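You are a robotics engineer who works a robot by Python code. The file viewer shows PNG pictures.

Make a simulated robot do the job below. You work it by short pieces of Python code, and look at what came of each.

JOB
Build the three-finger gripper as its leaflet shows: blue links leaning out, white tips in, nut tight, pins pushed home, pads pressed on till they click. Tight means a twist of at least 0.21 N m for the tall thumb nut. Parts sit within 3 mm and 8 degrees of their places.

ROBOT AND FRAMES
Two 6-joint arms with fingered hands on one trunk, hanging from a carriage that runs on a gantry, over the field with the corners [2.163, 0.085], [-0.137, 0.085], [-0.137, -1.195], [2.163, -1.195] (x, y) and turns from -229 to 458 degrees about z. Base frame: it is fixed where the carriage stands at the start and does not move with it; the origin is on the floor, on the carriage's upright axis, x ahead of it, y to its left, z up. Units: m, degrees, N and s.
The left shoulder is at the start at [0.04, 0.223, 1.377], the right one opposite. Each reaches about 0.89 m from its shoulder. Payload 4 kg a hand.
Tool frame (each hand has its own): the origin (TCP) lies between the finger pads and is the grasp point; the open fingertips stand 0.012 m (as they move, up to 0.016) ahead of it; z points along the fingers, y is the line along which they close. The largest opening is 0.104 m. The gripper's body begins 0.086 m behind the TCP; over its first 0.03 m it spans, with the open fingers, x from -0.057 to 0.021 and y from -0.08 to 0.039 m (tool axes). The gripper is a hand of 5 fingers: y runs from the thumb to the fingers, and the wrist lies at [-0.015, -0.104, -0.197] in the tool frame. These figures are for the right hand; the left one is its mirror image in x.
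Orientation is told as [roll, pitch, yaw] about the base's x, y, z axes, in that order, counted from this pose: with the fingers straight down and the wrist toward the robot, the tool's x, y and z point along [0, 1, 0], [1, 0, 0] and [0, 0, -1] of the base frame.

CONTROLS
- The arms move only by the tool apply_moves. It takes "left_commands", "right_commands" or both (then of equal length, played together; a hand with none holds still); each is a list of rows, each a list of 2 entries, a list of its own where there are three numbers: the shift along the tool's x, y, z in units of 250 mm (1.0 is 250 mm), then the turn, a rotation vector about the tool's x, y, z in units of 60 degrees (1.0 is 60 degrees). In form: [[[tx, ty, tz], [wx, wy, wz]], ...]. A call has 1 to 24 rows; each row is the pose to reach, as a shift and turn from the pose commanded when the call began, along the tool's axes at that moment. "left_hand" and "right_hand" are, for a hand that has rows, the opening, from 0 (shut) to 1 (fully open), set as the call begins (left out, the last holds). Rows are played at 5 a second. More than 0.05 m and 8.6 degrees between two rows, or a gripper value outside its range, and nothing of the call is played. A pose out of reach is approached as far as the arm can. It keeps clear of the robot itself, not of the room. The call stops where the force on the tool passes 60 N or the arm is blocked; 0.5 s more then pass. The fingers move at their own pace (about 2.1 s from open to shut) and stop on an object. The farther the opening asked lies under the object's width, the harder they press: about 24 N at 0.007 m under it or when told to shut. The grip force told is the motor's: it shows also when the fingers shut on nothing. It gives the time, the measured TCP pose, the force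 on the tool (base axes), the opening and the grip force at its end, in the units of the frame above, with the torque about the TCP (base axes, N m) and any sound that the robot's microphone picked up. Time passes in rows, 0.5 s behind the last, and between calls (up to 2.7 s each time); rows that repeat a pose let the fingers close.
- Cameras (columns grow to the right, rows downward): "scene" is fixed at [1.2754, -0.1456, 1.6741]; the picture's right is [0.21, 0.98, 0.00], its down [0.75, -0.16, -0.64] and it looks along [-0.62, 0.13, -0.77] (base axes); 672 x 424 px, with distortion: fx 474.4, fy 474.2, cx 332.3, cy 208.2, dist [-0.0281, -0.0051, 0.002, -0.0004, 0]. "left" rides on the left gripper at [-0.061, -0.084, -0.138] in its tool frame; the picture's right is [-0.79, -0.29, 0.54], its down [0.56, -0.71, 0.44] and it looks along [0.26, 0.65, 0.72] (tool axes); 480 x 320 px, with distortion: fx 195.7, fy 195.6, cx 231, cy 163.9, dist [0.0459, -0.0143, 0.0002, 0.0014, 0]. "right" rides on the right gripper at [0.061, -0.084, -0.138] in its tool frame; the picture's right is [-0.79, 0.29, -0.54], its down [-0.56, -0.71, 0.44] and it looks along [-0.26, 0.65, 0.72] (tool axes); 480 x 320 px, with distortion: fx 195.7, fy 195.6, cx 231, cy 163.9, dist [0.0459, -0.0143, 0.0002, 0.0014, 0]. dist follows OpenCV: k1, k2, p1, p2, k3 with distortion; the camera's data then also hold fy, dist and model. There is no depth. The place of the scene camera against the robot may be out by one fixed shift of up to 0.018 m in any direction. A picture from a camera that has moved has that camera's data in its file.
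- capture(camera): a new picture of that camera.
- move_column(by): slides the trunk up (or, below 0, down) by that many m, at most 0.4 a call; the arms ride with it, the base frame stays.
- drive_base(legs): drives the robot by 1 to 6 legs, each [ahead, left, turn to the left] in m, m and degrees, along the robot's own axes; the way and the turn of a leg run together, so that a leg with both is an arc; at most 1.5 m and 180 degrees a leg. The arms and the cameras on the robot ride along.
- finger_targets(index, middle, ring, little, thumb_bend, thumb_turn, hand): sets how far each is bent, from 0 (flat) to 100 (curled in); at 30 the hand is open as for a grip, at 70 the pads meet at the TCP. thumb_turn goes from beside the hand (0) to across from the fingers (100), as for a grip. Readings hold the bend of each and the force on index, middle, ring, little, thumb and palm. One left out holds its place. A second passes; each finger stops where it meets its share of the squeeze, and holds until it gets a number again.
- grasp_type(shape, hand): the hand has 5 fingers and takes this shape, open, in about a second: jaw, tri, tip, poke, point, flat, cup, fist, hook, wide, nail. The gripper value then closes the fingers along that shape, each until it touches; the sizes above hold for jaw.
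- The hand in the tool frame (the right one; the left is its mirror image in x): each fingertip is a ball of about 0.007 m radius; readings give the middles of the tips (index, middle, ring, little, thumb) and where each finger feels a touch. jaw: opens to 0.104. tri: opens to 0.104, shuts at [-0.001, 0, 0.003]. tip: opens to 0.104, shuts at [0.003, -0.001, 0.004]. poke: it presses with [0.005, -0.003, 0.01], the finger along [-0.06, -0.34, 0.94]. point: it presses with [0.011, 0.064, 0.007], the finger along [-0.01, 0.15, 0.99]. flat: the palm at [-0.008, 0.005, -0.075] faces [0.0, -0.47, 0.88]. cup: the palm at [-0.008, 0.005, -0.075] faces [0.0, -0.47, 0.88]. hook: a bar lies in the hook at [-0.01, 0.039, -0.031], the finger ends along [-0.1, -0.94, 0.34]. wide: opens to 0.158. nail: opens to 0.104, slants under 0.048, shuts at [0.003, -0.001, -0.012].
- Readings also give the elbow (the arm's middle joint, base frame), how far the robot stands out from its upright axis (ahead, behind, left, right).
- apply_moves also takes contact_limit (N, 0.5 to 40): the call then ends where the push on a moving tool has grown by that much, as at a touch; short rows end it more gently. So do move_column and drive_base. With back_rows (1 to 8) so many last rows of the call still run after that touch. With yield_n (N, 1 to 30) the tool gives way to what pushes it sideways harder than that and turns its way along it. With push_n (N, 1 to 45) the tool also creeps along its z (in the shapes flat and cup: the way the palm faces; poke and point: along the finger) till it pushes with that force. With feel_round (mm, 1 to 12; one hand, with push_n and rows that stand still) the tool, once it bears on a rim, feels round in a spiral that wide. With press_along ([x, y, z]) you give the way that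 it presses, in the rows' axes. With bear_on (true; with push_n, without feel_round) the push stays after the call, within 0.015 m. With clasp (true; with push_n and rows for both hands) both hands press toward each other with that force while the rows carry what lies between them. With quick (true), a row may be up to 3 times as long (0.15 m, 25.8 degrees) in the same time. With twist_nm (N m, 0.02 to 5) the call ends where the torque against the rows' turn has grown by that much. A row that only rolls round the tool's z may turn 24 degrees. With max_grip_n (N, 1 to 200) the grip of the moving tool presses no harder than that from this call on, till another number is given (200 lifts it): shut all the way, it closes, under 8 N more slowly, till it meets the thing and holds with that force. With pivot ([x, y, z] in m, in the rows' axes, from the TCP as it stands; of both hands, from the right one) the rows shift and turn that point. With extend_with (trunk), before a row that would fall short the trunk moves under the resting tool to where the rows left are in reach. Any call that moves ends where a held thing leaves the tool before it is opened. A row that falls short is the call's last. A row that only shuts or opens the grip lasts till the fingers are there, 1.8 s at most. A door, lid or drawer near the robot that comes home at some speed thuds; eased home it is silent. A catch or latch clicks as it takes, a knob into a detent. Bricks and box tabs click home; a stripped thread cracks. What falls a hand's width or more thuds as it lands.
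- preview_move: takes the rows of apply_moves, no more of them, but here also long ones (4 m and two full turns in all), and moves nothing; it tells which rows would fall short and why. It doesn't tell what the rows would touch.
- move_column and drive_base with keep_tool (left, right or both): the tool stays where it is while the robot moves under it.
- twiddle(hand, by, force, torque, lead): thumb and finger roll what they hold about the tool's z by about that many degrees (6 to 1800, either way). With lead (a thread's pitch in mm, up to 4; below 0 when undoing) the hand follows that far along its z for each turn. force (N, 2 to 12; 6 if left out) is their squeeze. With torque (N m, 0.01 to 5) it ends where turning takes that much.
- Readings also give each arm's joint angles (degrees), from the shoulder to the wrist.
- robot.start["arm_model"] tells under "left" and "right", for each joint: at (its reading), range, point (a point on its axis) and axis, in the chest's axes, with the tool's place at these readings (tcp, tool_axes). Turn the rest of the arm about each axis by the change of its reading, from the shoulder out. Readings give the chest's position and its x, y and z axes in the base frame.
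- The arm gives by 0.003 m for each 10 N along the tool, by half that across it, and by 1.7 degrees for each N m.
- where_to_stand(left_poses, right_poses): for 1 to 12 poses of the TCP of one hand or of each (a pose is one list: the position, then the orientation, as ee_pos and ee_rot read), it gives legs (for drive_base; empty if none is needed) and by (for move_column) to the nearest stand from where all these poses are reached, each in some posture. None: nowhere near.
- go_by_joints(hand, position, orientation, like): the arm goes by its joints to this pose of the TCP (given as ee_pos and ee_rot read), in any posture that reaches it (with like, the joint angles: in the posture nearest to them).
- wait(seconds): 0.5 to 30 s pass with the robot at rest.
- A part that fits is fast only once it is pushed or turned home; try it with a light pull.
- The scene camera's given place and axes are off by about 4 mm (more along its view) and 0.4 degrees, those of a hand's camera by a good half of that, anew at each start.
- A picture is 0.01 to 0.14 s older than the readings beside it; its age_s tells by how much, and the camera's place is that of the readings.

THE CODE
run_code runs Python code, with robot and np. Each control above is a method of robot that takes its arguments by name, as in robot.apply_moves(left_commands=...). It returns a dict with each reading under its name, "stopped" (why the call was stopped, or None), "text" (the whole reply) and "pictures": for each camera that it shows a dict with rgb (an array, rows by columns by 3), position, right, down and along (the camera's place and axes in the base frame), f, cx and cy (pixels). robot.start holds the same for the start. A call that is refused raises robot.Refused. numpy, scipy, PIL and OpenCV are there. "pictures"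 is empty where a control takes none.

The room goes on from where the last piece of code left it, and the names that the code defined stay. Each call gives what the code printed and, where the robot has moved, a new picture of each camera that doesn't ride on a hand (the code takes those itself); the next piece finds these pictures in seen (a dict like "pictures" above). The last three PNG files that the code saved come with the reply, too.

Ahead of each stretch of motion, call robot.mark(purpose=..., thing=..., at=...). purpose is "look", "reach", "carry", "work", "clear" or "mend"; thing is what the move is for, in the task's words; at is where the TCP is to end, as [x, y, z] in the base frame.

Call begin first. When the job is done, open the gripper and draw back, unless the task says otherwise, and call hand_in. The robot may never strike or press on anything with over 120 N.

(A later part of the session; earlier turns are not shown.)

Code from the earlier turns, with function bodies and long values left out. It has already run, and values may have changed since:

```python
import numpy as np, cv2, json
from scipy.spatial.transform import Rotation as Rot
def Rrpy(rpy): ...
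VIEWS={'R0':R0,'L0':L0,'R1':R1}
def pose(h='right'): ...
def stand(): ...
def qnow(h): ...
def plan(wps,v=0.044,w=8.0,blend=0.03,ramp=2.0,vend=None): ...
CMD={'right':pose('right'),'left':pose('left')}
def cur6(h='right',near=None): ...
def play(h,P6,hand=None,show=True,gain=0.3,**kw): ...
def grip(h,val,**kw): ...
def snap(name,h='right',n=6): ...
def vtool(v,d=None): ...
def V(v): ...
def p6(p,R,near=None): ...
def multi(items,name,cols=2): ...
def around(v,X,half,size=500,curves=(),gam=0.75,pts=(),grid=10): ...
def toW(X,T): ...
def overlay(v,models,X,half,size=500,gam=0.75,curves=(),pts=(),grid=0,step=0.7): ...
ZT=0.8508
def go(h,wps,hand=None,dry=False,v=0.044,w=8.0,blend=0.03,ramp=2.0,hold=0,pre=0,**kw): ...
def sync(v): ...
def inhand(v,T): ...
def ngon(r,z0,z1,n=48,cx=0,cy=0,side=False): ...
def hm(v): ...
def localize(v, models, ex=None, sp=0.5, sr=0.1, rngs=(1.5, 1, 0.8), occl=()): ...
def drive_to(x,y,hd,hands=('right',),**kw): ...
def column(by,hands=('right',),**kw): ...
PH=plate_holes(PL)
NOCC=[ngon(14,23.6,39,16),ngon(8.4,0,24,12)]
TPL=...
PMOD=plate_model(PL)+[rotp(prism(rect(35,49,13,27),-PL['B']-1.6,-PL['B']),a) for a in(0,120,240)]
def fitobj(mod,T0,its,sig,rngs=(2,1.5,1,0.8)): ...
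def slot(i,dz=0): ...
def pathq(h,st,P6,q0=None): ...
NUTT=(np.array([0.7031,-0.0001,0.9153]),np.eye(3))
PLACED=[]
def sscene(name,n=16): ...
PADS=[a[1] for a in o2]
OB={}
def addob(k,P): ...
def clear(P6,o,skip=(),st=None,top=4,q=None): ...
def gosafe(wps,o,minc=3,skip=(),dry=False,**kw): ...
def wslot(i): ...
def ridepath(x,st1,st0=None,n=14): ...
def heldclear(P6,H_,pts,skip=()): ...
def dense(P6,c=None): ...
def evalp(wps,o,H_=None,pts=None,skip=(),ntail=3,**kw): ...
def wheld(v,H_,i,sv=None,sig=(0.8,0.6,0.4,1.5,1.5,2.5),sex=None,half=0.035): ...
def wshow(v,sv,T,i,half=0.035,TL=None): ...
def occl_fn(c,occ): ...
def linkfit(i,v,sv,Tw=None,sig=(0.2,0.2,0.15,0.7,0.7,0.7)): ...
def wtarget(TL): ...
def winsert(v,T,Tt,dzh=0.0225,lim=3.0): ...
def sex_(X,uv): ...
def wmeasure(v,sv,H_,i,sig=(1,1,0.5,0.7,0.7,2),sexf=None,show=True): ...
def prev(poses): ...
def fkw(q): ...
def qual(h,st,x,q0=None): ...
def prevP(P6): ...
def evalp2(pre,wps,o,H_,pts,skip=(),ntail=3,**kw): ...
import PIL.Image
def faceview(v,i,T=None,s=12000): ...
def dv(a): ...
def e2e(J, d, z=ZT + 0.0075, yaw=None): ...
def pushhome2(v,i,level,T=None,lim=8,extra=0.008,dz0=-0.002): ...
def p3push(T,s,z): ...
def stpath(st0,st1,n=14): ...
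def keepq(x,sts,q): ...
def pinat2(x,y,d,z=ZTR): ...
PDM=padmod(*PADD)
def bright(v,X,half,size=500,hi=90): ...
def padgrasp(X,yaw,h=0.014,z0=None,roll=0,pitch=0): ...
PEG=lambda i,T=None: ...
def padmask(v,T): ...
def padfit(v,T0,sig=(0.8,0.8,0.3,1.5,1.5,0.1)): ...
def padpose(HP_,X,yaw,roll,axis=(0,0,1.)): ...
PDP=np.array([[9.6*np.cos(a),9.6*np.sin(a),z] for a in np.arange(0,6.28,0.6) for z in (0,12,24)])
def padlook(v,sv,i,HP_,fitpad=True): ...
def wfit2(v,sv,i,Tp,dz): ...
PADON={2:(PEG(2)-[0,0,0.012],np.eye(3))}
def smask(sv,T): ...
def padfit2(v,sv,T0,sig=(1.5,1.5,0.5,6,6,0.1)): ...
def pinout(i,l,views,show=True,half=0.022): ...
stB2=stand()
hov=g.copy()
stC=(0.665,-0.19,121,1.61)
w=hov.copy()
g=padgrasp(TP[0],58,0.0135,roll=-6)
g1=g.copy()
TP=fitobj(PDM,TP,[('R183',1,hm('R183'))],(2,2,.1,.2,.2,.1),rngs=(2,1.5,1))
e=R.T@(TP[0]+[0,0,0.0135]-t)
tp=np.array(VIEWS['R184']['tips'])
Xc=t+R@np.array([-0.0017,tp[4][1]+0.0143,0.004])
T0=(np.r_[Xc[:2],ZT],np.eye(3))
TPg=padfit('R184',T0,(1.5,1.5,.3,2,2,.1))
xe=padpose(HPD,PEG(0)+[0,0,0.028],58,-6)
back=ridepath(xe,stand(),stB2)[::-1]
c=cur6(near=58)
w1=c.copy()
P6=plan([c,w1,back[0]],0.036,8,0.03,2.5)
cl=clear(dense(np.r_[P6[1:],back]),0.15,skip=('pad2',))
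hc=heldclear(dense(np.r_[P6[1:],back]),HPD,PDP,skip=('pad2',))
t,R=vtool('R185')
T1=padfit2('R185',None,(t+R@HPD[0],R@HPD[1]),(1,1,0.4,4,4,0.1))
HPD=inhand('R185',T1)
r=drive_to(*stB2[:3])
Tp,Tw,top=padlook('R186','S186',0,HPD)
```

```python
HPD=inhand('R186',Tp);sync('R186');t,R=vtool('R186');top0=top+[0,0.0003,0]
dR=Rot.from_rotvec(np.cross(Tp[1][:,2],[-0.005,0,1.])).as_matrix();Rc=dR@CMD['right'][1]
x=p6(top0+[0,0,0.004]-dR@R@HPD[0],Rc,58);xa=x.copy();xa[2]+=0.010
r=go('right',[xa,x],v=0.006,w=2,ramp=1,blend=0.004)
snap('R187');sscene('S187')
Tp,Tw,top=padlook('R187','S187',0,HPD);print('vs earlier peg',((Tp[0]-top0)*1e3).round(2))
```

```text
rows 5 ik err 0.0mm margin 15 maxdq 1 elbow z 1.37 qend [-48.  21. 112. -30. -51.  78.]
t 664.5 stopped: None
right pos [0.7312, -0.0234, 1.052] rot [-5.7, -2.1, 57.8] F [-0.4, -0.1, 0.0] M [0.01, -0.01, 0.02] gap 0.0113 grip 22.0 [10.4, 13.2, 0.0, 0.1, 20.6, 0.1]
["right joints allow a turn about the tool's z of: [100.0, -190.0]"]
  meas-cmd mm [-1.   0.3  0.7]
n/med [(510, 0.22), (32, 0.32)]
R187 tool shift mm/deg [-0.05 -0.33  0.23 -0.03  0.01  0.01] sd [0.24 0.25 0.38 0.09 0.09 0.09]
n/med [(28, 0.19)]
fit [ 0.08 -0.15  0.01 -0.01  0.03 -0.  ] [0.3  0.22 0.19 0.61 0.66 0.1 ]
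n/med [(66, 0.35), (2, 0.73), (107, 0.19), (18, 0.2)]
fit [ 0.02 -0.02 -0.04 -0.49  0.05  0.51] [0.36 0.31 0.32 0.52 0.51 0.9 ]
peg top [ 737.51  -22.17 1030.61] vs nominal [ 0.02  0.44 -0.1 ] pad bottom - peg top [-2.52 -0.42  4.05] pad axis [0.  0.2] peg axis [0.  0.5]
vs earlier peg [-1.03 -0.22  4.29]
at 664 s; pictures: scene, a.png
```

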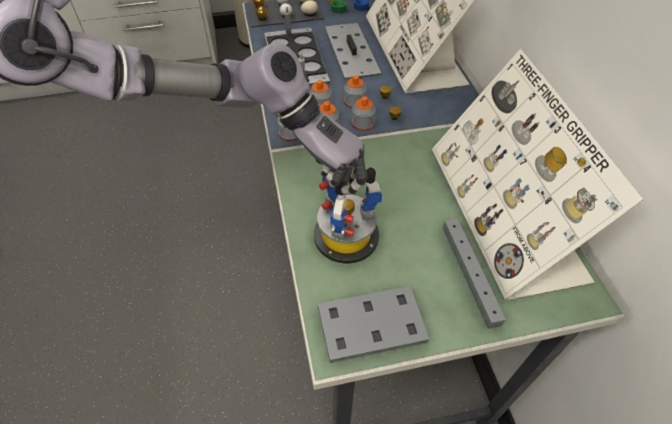

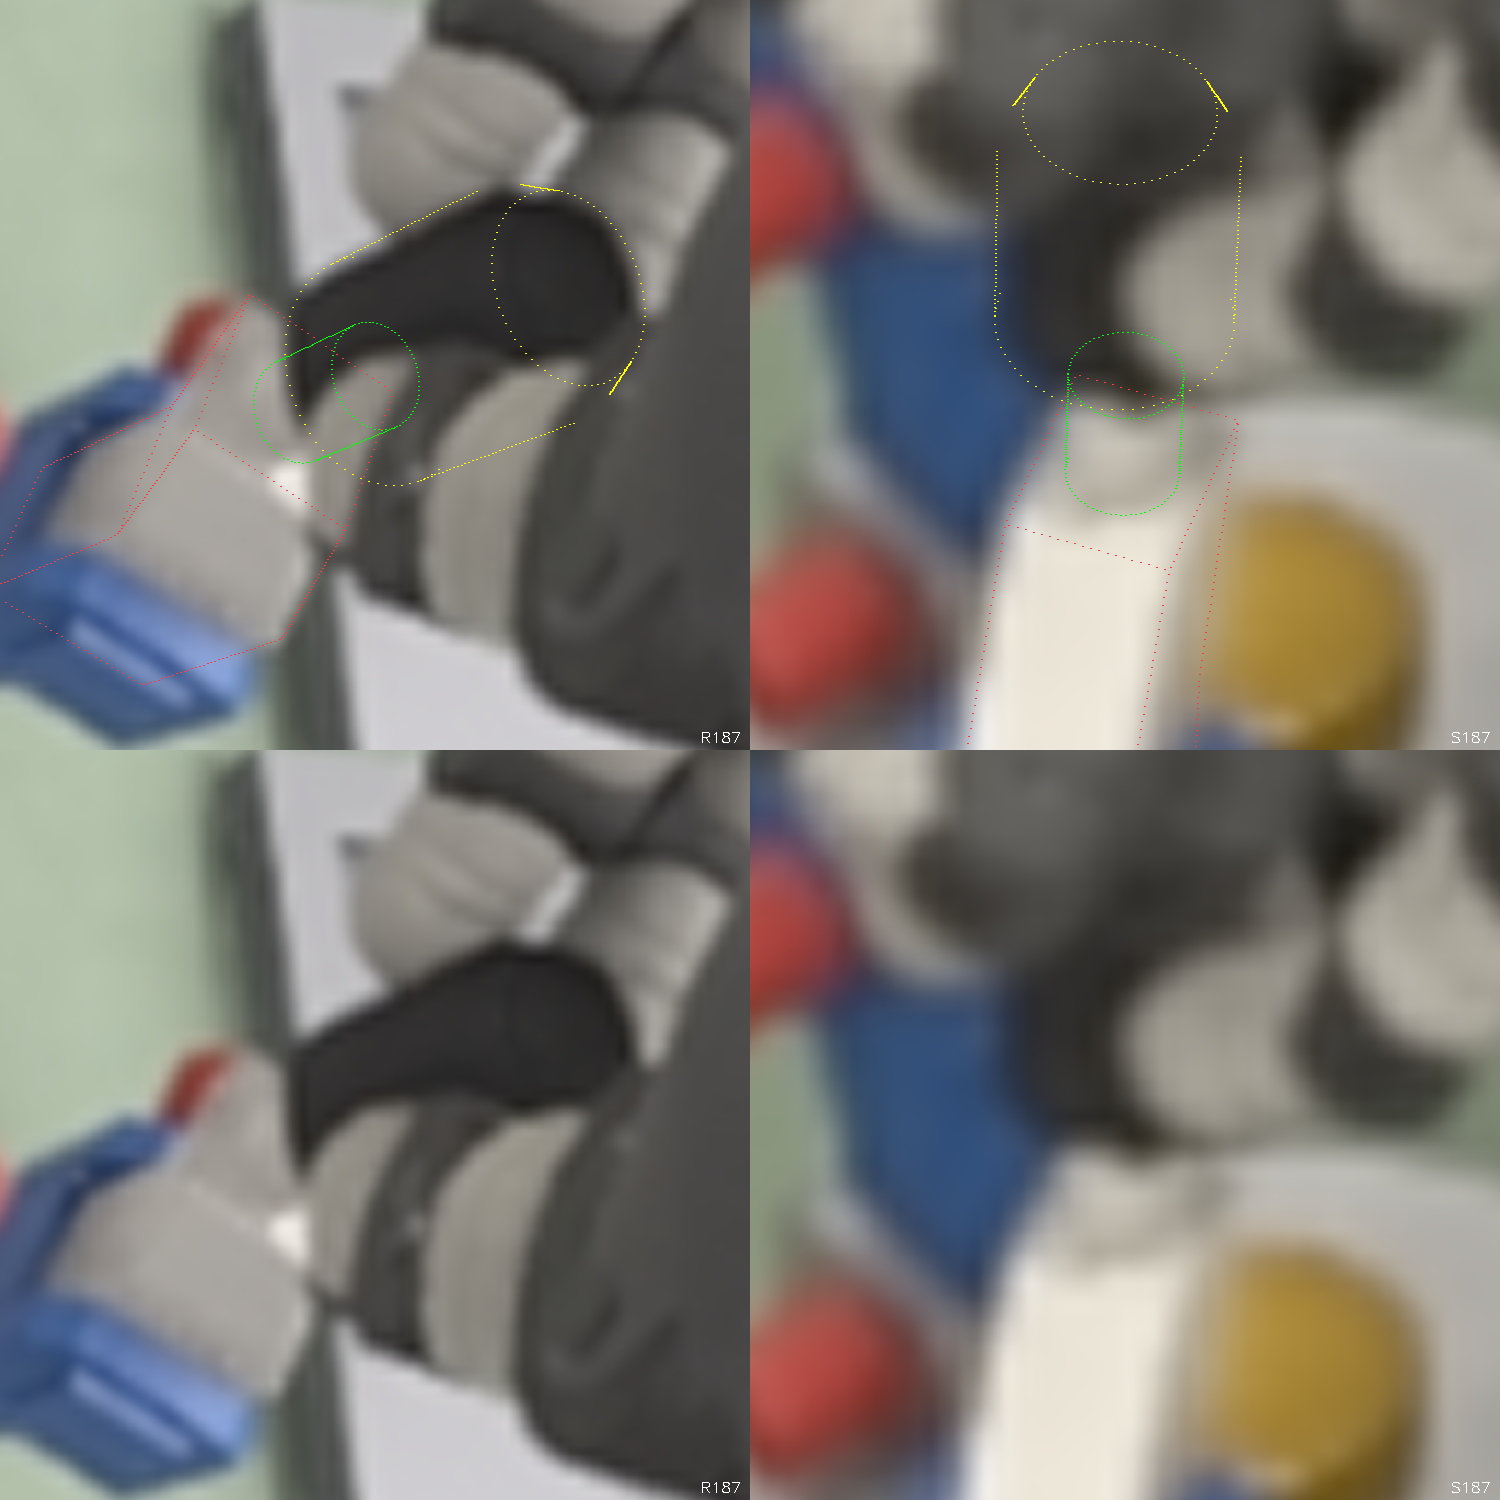

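```python
sync('R187');HPD=inhand('R187',Tp);c=cur6(near=58)
robot.mark(purpose='work',thing='pad',at=[float(c[0]),float(c[1]),float(c[2]-0.016)])
a=c.copy();a[:3]+=[0.0013,0.0001,-0.0015];b=a.copy();b[2]-=0.019
r=go('right',[a,b],v=0.0024,ramp=0,blend=0.0005,contact_limit=4)
snap('R188');sscene('S188')
Tp,Tw2,top2=padlook('R188','S188',0,HPD)
```

```text
rows 9 ik err 0.0mm margin 18 maxdq 1 elbow z 1.36 qend [-46.  19. 107. -32. -48.  78.]
t 666.9 stopped: stopped in row 9 (right hand): the force on the tool changed by as much as was asked; the commanded pose now lies on the row's line, as far along as the tool got
right pos [0.7317, -0.0207, 1.0364] rot [-5.6, -2.2, 57.9] F [-0.4, -0.4, 1.1] M [0.01, -0.03, 0.02] gap 0.0114 grip 22.1 [10.5, 13.8, 0.1, 0.0, 20.8, 0.0]
["right joints allow a turn about the tool's z of: [100.0, -200.0]", 'heard: snap', "stopped in row 9 (right hand): the force on the tool changed by as much as was asked; the commanded pose now lies on the row's line, as far along as the tool got"]
n/med [(484, 0.27), (28, 0.4)]
R188 tool shift mm/deg [ 0.26 -0.74  0.09 -0.06 -0.03  0.02] sd [0.22 0.23 0.37 0.09 0.09 0.09]
n/med [(27, 0.18)]
fit [ 0.09 -0.07  0.02 -0.11  0.02 -0.  ] [0.29 0.23 0.19 0.62 0.66 0.1 ]
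n/med [(44, 0.32), (85, 0.26)]
fit [-0.08  0.17 -0.03 -1.04 -0.21  0.62] [0.35 0.34 0.35 0.68 0.69 1.02]
peg top [ 737.11  -21.41 1030.53] vs nominal [-0.37  1.2  -0.18] pad bottom - peg top [ -1.03   0.47 -11.26] pad axis [-0.   0.3] peg axis [-0.2  1. ]
at 667 s; pictures: scene, a.png
```

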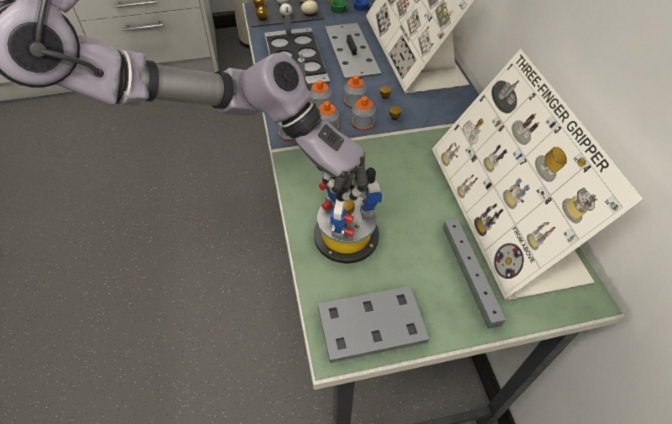

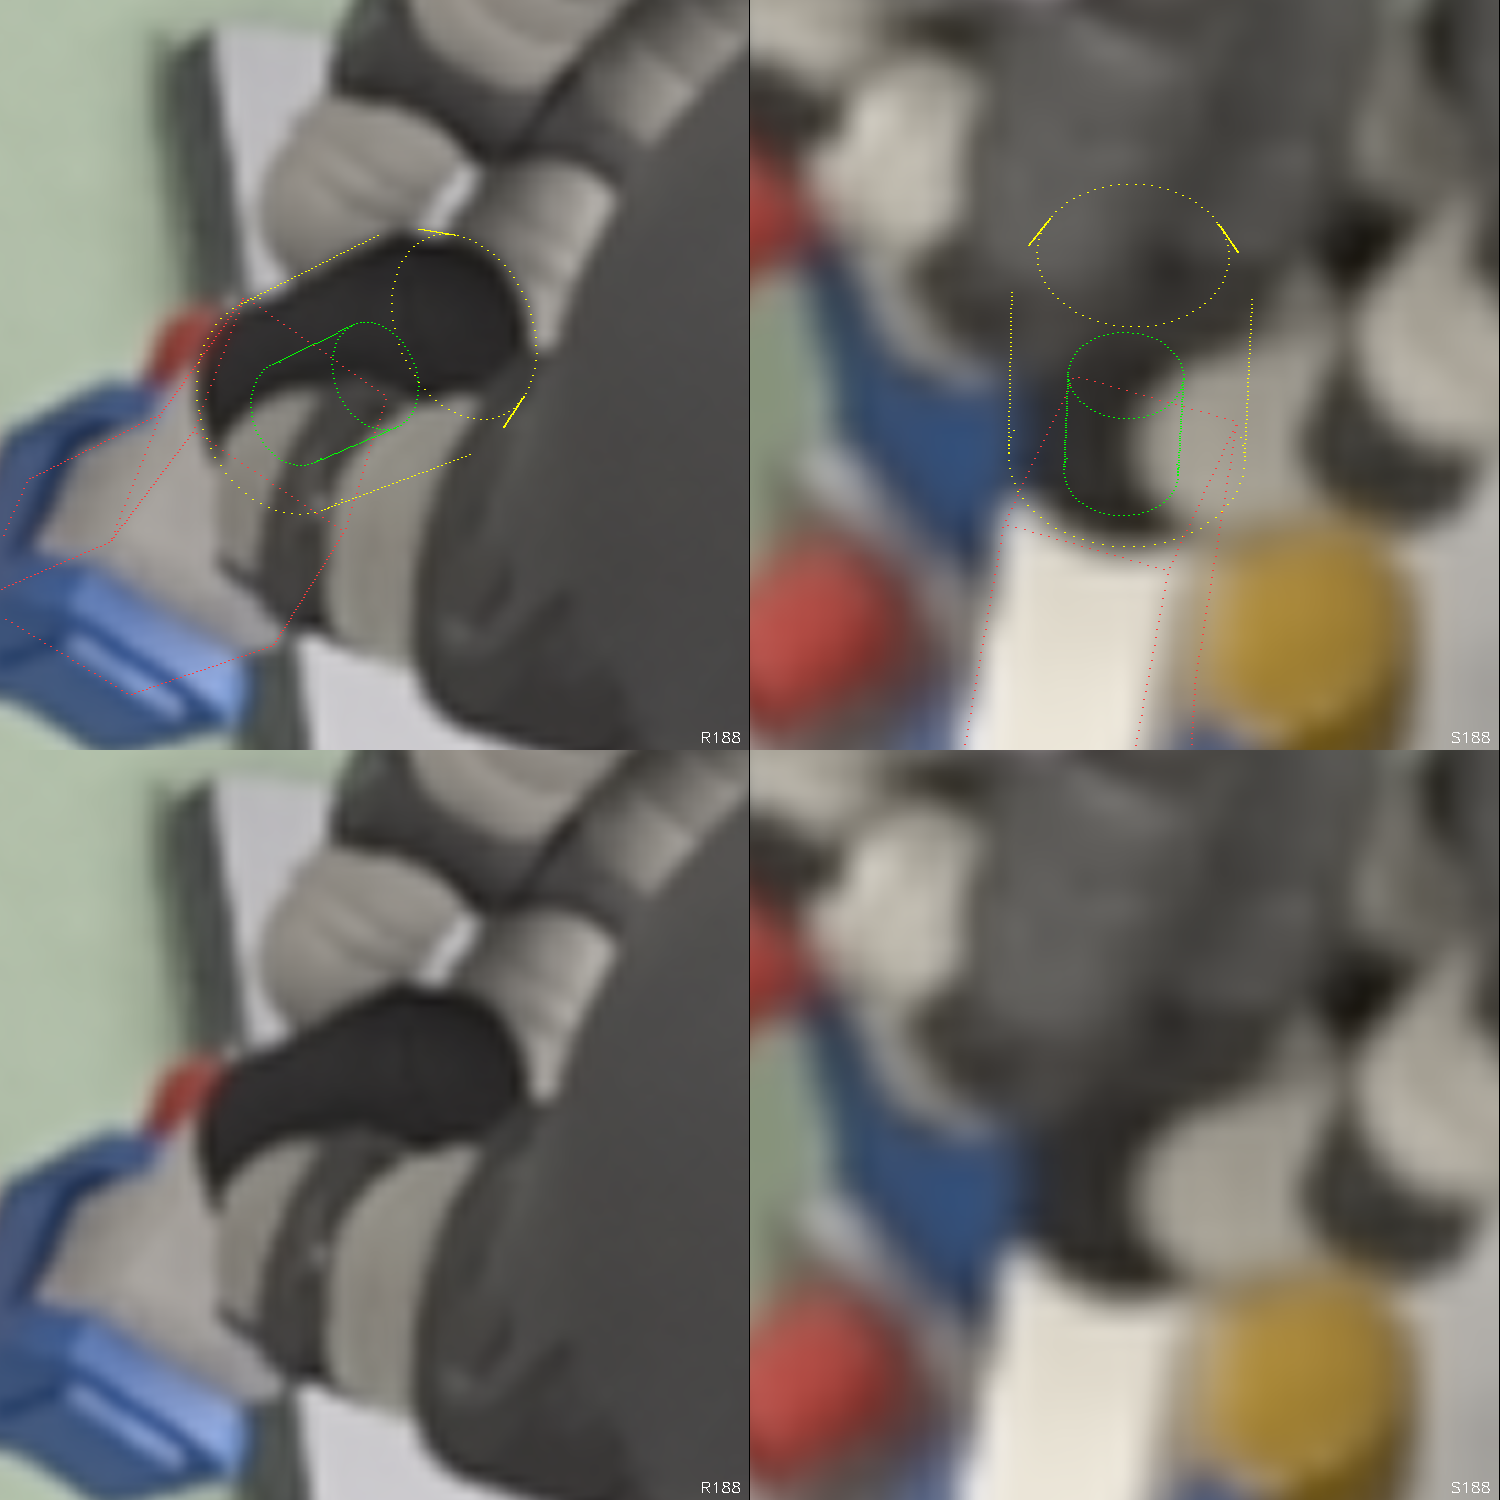

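```python
z0=pose('right')[0][2];c=cur6(near=58);seat=pose('right')[0].copy()
r=play('right',[c+[0,0,0.0009*k,0,0,0] for k in range(1,7)],gain=0,contact_limit=3.5)
print('rise mm',(pose('right')[0][2]-z0)*1e3)
snap('R189');sscene('S189')
X=wslot(0)[0]+[0,0,0.035]
multi([around('R188',X,0.04,700,grid=0),around('R189',X,0.04,700,grid=0),around('S188',X,0.04,700,grid=0),around('S189',X,0.04,700,grid=0)],'a.png',2)
```

```text
t 668.9 stopped: stopped in row 6 (right hand): the force on the tool changed by as much as was asked; the commanded pose now lies on the row's line, as far along as the tool got
right pos [0.7329, -0.024, 1.0388] rot [-5.6, -2.2, 57.9] F [0.2, -0.2, -1.2] M [0.0, -0.01, -0.05] gap 0.011 grip 22.2 [10.2, 12.0, 0.1, 0.1, 18.8, 0.1]
["right joints allow a turn about the tool's z of: [100.0, -190.0]", "stopped in row 6 (right hand): the force on the tool changed by as much as was asked; the commanded pose now lies on the row's line, as far along as the tool got"]
rise mm 2.3999999999999577
at 669 s; pictures: scene, a.png
```

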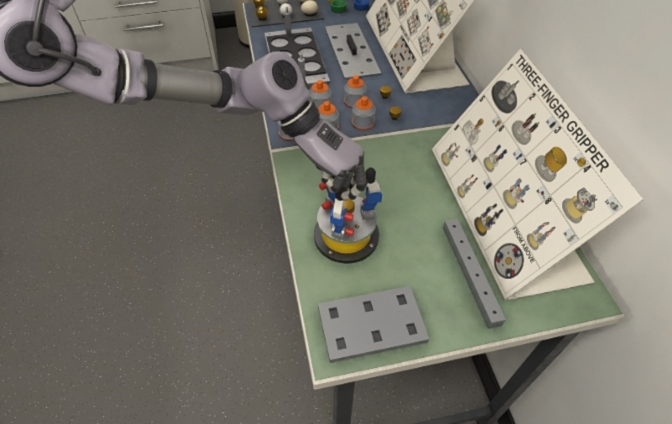

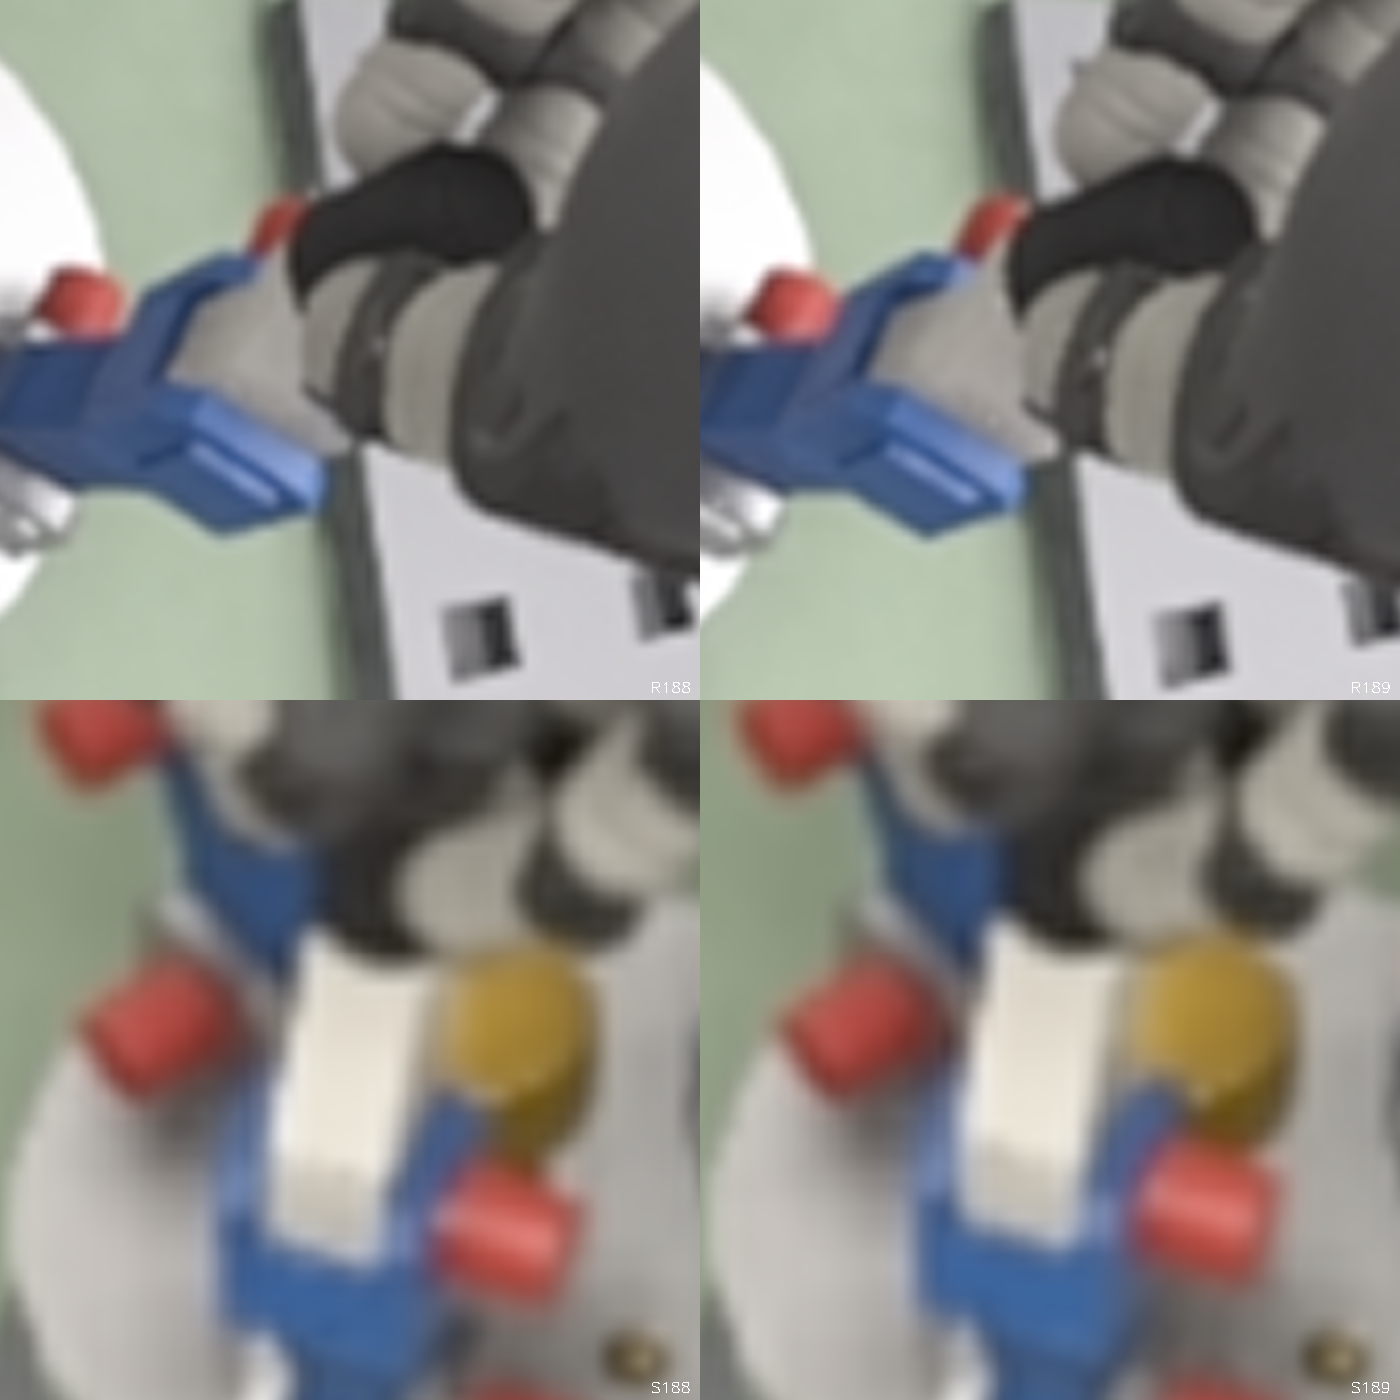

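```python
c=cur6(near=58)
xend=np.r_[0.70,-0.05,1.20,0,0,58]
robot.mark(purpose='clear',thing='pad',at=[float(v_) for v_ in xend[:3]])
r=play('right',[c+np.r_[np.array([0.0003,0.0003,-0.0036])*k,0,0,0] for k in (0.5,0.9,1.0)],gain=0)
r=play('right',[cur6(near=58)]*2,hand=0.33,gain=0)
PADON[0]=(PEG(0)-[0,0,0.012],np.eye(3));addob('padon0',toW(PDP,PADON[0]));OB.pop('pad2');PLACED.append(([ngon(10,0,25,10)],PADON[0]))
c=cur6(near=58);w1=c.copy();w1[2]+=0.045
r=play('right',plan([c,w1],0.018,8,0.02,1));snap('R190');sscene('S190')
for xe_ in (np.r_[0.76,-0.09,1.19,0,0,58],np.r_[0.78,-0.13,1.20,0,0,58],np.r_[0.72,-0.05,1.20,0,0,58]):
    P6=plan([w1,xe_],0.04,8,0.02,2);print(xe_,pathq('right',stand(),P6,qnow('right')),clear(dense(P6),1.0,top=2))
PIL.Image.fromarray(np.uint8(V('R190')['rgb'])).resize((1440,960),PIL.Image.LANCZOS).save('a.png')
```

```text
t 669.6 stopped: None
right pos [0.7336, -0.0226, 1.0359] rot [-5.6, -2.2, 57.9] F [-0.7, -0.9, 1.3] M [0.01, 0.0, 0.01] gap 0.0111 grip 22.2 [10.2, 12.2, 0.0, 0.0, 19.2, 0.0]
["right joints allow a turn about the tool's z of: [100.0, -190.0]"]
  meas-cmd mm [0.4 1.1 0.7]
t 671.3 stopped: None
right pos [0.7336, -0.0229, 1.0358] rot [-5.6, -2.2, 57.9] F [0.2, -0.8, -0.8] M [0.0, 0.02, 0.01] gap 0.0356 grip 0.1 [0.0, 0.1, 0.0, 0.1, 0.0, 0.0]
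["right joints allow a turn about the tool's z of: [100.0, -190.0]"]
  meas-cmd mm [0.4 0.8 0.6]
t 672.5 stopped: None
right pos [0.734, -0.0219, 1.0814] rot [-5.5, -2.2, 57.9] F [0.0, 0.4, -0.1] M [0.01, 0.01, 0.0] gap 0.0356 grip 0.1 [0.0, 0.1, 0.0, 0.0, 0.0, 0.0]
["right joints allow a turn about the tool's z of: [90.0, -50.0]"]
  meas-cmd mm [0.8 1.8 1.2]
[ 0.76 -0.09  1.19  0.    0.   58.  ] (-230, 40) [('padon0', np.float64(56.7), 'index', 0), ('padon1', np.float64(60.0), 'index', 0)]
[ 0.78 -0.13  1.2   0.    0.   58.  ] (-627, 30) [('padon0', np.float64(54.4), 'index', 0), ('padon1', np.float64(59.8), 'index', 0)]
[ 7.2e-01 -5.0e-02  1.2e+00  0.0e+00  0.0e+00  5.8e+01] (-164, 17) [('padon1', np.float64(57.0), 'index', 0), ('padon0', np.float64(59.3), 'index', 0)]
at 672 s; pictures: scene, a.png
```

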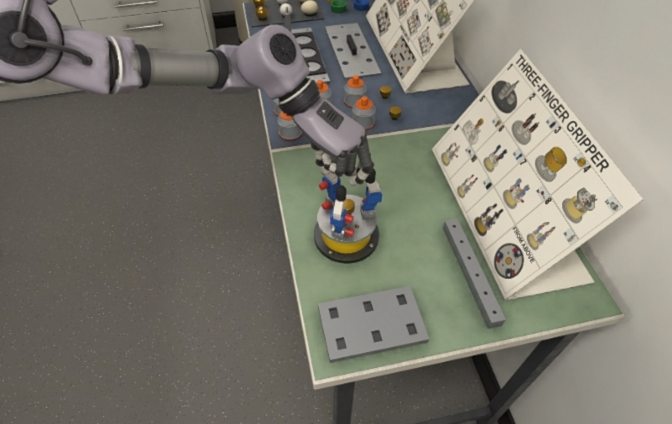

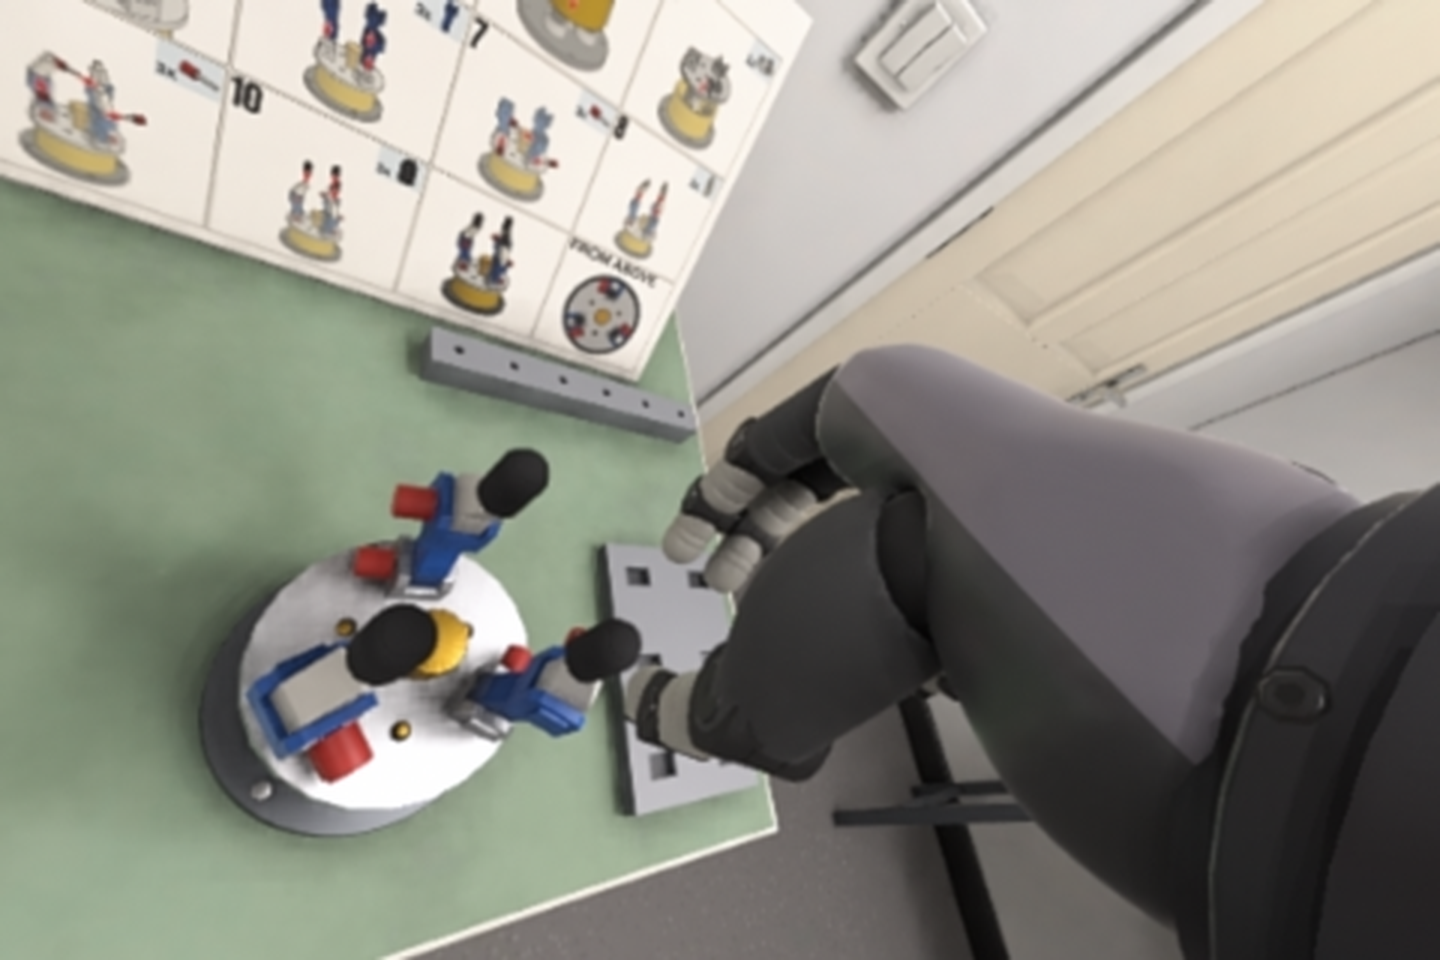

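```python
localize('R190',[(PMOD,TPL),(PH,TPL)],occl=[(NOCC,NUTT)]+PLACED)
import io,contextlib
ims=[]
for i,l,vs in ((0,0,['R190','S190']),(0,1,['S190']),(1,0,['R190']),(1,1,['R190']),(2,0,['S190']),(2,1,['R190','S190'])):
    b=io.StringIO()
    with contextlib.redirect_stdout(b): o=pinout(i,l,vs)
    print(b.getvalue().strip().split('\n')[-1]);ims.append(o[-1])
multi(ims,'a.png',3)
for i in range(3):
    b=io.StringIO()
    with contextlib.redirect_stdout(b):
        T=fitobj(PDM,PADON[i],[('R190',1,hm('R190'))]+([('S190',0.7,lambda X,uv:np.zeros(len(X),bool))] if i==0 else []),(2,2,0.7,2,2,.1),rngs=(3,2,1.5,1))
        TL=linkfit(i,'R190','S190',wslot(i))
    print('pad',i,((T[0]-PADON[i][0])*1e3).round(1),np.degrees(T[1][:2,2]).round(1),'link',((TL[0]-slot(i)[0])*1e3).round(1),np.degrees(TL[1][:2,2]).round(1))
multi([overlay('R190',[(PDM,PADON[i]) for i in range(3)]+[(PMOD,TPL)],TPL[0]+[0,0,0.06],0.1,750),around('S190',TPL[0]+[0,0,0.04],0.12,750,grid=0)],'b.png',2)
```

```text
n/med [(539, 0.28), (38, 0.33)]
R190 tool shift mm/deg [-0.2  -0.32  0.13 -0.04  0.02  0.02] sd [0.27 0.28 0.42 0.09 0.09 0.09]
pin 0 0 ['R190', 'S190'] back face (out along,radial,up) mm [ 0.64 -0.43 -0.09]
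pin 0 1 ['S190'] back face (out along,radial,up) mm [ 0.43 -0.04  0.03]
pin 1 0 ['R190'] back face (out along,radial,up) mm [ 0.69  0.44 -0.16]
pin 1 1 ['R190'] back face (out along,radial,up) mm [-0.18 -0.05  0.09]
pin 2 0 ['S190'] back face (out along,radial,up) mm [ 0.16  0.21 -0.07]
pin 2 1 ['R190', 'S190'] back face (out along,radial,up) mm [-0.12 -0.48 -0.21]
pad 0 [-1.1  0.4 -0.1] [0.2 0.4] link [-0. -0. -0.] [ 0.1 -0.1]
pad 1 [ 0.8 -1.1  0. ] [0.2 0.6] link [0.1 0.  0. ] [0.4 0.4]
pad 2 [1.1 1.4 0.1] [0.5 0.9] link [0. 0. 0.] [0.1 0.3]
at 672 s; pictures: a.png, b.png
```

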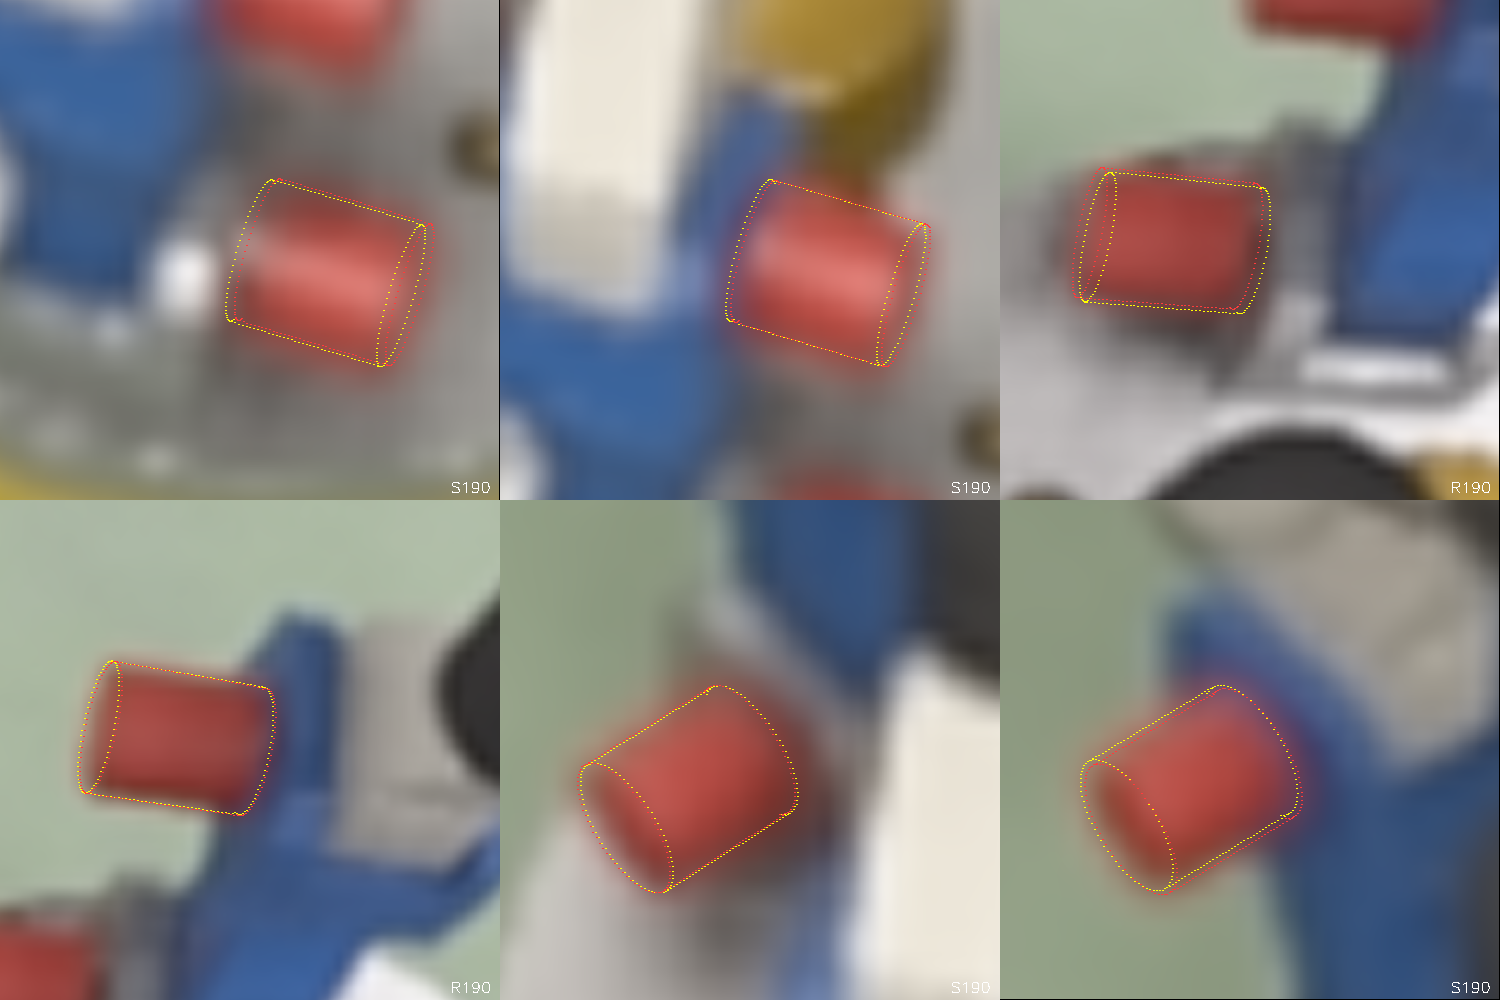

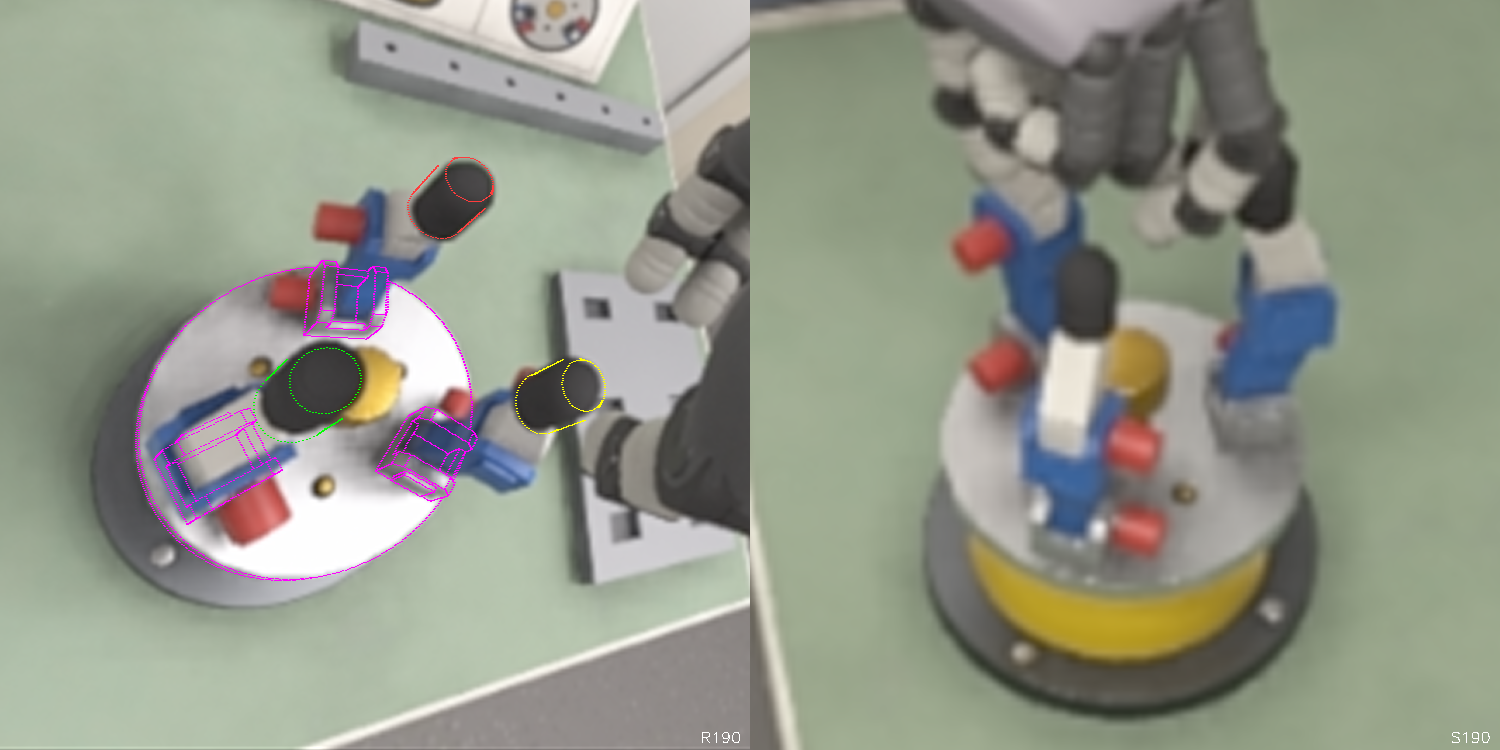

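```python
import inspect
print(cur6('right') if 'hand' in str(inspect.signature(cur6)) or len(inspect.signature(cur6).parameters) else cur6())
```

```text
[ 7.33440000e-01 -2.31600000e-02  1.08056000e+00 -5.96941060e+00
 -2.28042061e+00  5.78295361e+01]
at 672 s; pictures: none, as the robot has not moved
```

```python
robot.mark(purpose='clear',thing='three-finger gripper',at=[0.734,-0.022,1.23])
r=grip('right',1.0)
r=column(0.15)
print(r['text'][:1500])
v=sscene('S191')
from PIL import Image
im=v['rgb'] if isinstance(v,dict) else None
if im is not None:
    Image.fromarray(np.clip(im,0,255).astype(np.uint8)).resize((1344,848),Image.LANCZOS).save('S191_full.png')
```

```text
t 674.0 stopped: None
right pos [0.7341, -0.022, 1.081] rot [-5.6, -2.2, 57.9] F [0.6, 0.6, -0.1] M [0.02, 0.04, -0.01] gap 0.104 grip 0.0 [0.0, 0.0, 0.0, 0.0, 0.0, 0.0]
["right joints allow a turn about the tool's z of: [90.0, -50.0]"]
  meas-cmd mm [0.7 1.2 0.4]
t 675.0 stopped: None
right pos [0.7327, -0.0243, 1.0966] rot [-5.6, -2.2, 57.9] F [-1.1, 0.7, 1.5] M [0.02, -0.01, 0.0] gap 0.104 grip 0.1 [0.0, 0.0, 0.0, 0.1, 0.1, 0.1]
['right hand out of reach, approached as far as the arm can: row 1']
stand [  0.3459  -0.2995 102.7799   1.6282] [array([-1.4, -0.5, -2. ])]
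time: 675.0
left_ee_pos: [-0.039, 0.1912, 1.439]
left_ee_rot: [0.0, 0.0, 102.8]
left_force: [-0.3, -0.2, 0.3]
left_moment: [-0.01, -0.02, -0.04]
left_finger_gap: 0.1037
left_finger_force: 0.0
left_shape: jaw
left_bend: [30.0, 30.0, 30.0, 30.0, 30.0, 98.0]
left_finger forces: [0.0, 0.0, 0.1, 0.0, 0.0, 0.0]
left_fingertips: [[-0.0106, 0.0575, 0.0023], [0.0105, 0.0589, 0.0041], [0.0308, 0.0596, -0.0002], [0.055, 0.0545, -0.0182], [-0.0001, -0.0593, 0.0027]]
left_joint angles: [39.4, -0.9, 0.0, 111.5, -0.9, -113.9, -0.3]
left_elbow: [0.071, -0.0706, 1.3821]
right_ee_pos: [0.7327, -0.0243, 1.0966]
right_ee_rot: [-5.6, -2.2, 57.9]
right_force: [-1.1, 0.7, 1.5]
right_moment: [0.02, -0.01, 0.0]
right_finger_gap: 0.104
right_finger_force: 0.1
right_shape: tri
right_bend: [30.0, 30.0, 95.0, 96.0, 30.0, 98.0]
right_finger forces: [0.0, 0.0, 0.0, 0.1, 0.1, 0.1]
right_fingertips: [[0.0108, 0.0591, 0.0025], [-0.0106, 0.0584, 0.0042], [-0.0256, -0.0057, -0.0554], [-0.0419, -0.0107, -0.0618], [-0.0004, -0.058, 0.0026]]
right_joint angles: [-51.1, 24.6, 0.0, 117.9, -27.8, -54.9, 78.8]
right_elbow: [0.7392, -0.4, 1.4071]
right hand out of reach, approached as far as the arm can: row 1
trunk travel left (down, up): [-0.8, 0.0]
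robot x, y, heading: [0.3453, -0.3007, 102.6]
stands out: [0.639, 0.26, 0.329, 0.504]
chest position: [0.3459, -0.2995, 1.6282]
chest axes: [[-0.2212, 0.9752, 0.0], [-0.9752, -0.2212, 0.0], [0.0, 0.0, 1.0]]
at 675 s; pictures: scene, S191_full.png
```

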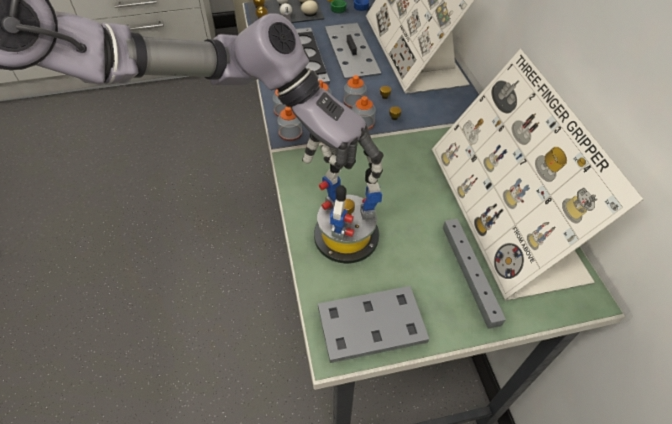

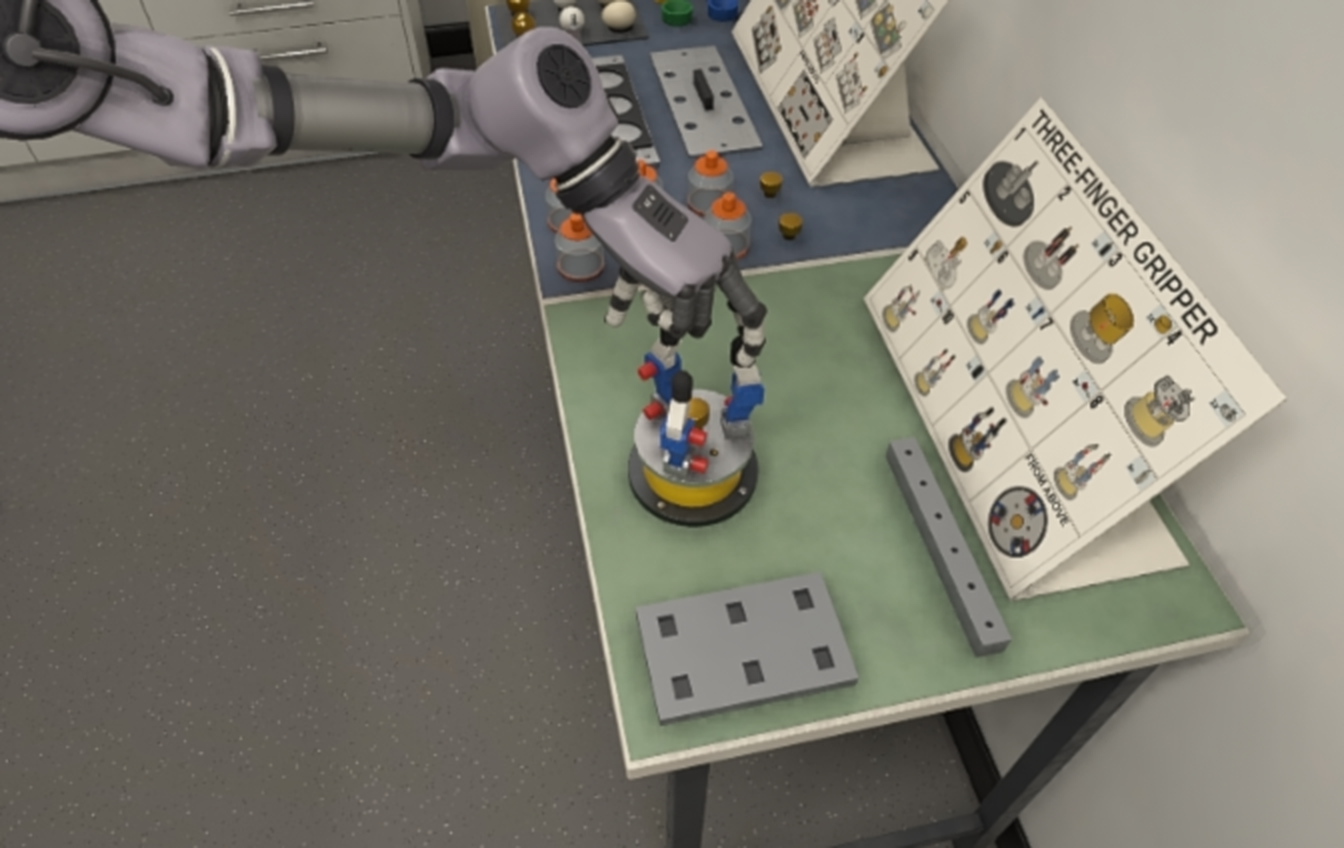

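```python
robot.mark(purpose='clear',thing='three-finger gripper',at=[0.777,-0.22,1.097])
r=robot.drive_base(legs=[[-0.2,0,0]])
print(r['stopped']); print([l for l in r['text'].split('\n') if any(k in l for k in ('ee_pos','right_force','robot x','sound','heard','gap'))])
v=sscene('S192')
im=np.clip(v['rgb'],0,255).astype(np.uint8)
Image.fromarray(im).resize((1344,848),Image.LANCZOS).save('S192_full.png')
Image.fromarray(im[150:280,290:410]).resize((960,1040),Image.LANCZOS).save('S192_crop.png')
```

```text
None
['left_ee_pos: [0.0064, -0.0036, 1.4377]', 'left_finger_gap: 0.1037', 'right_ee_pos: [0.778, -0.2187, 1.0978]', 'right_force: [0.2, 0.1, -0.6]', 'right_finger_gap: 0.104', 'robot x, y, heading: [0.392, -0.4969, 102.6]']
at 677 s; pictures: scene, S192_full.png, S192_crop.png
```

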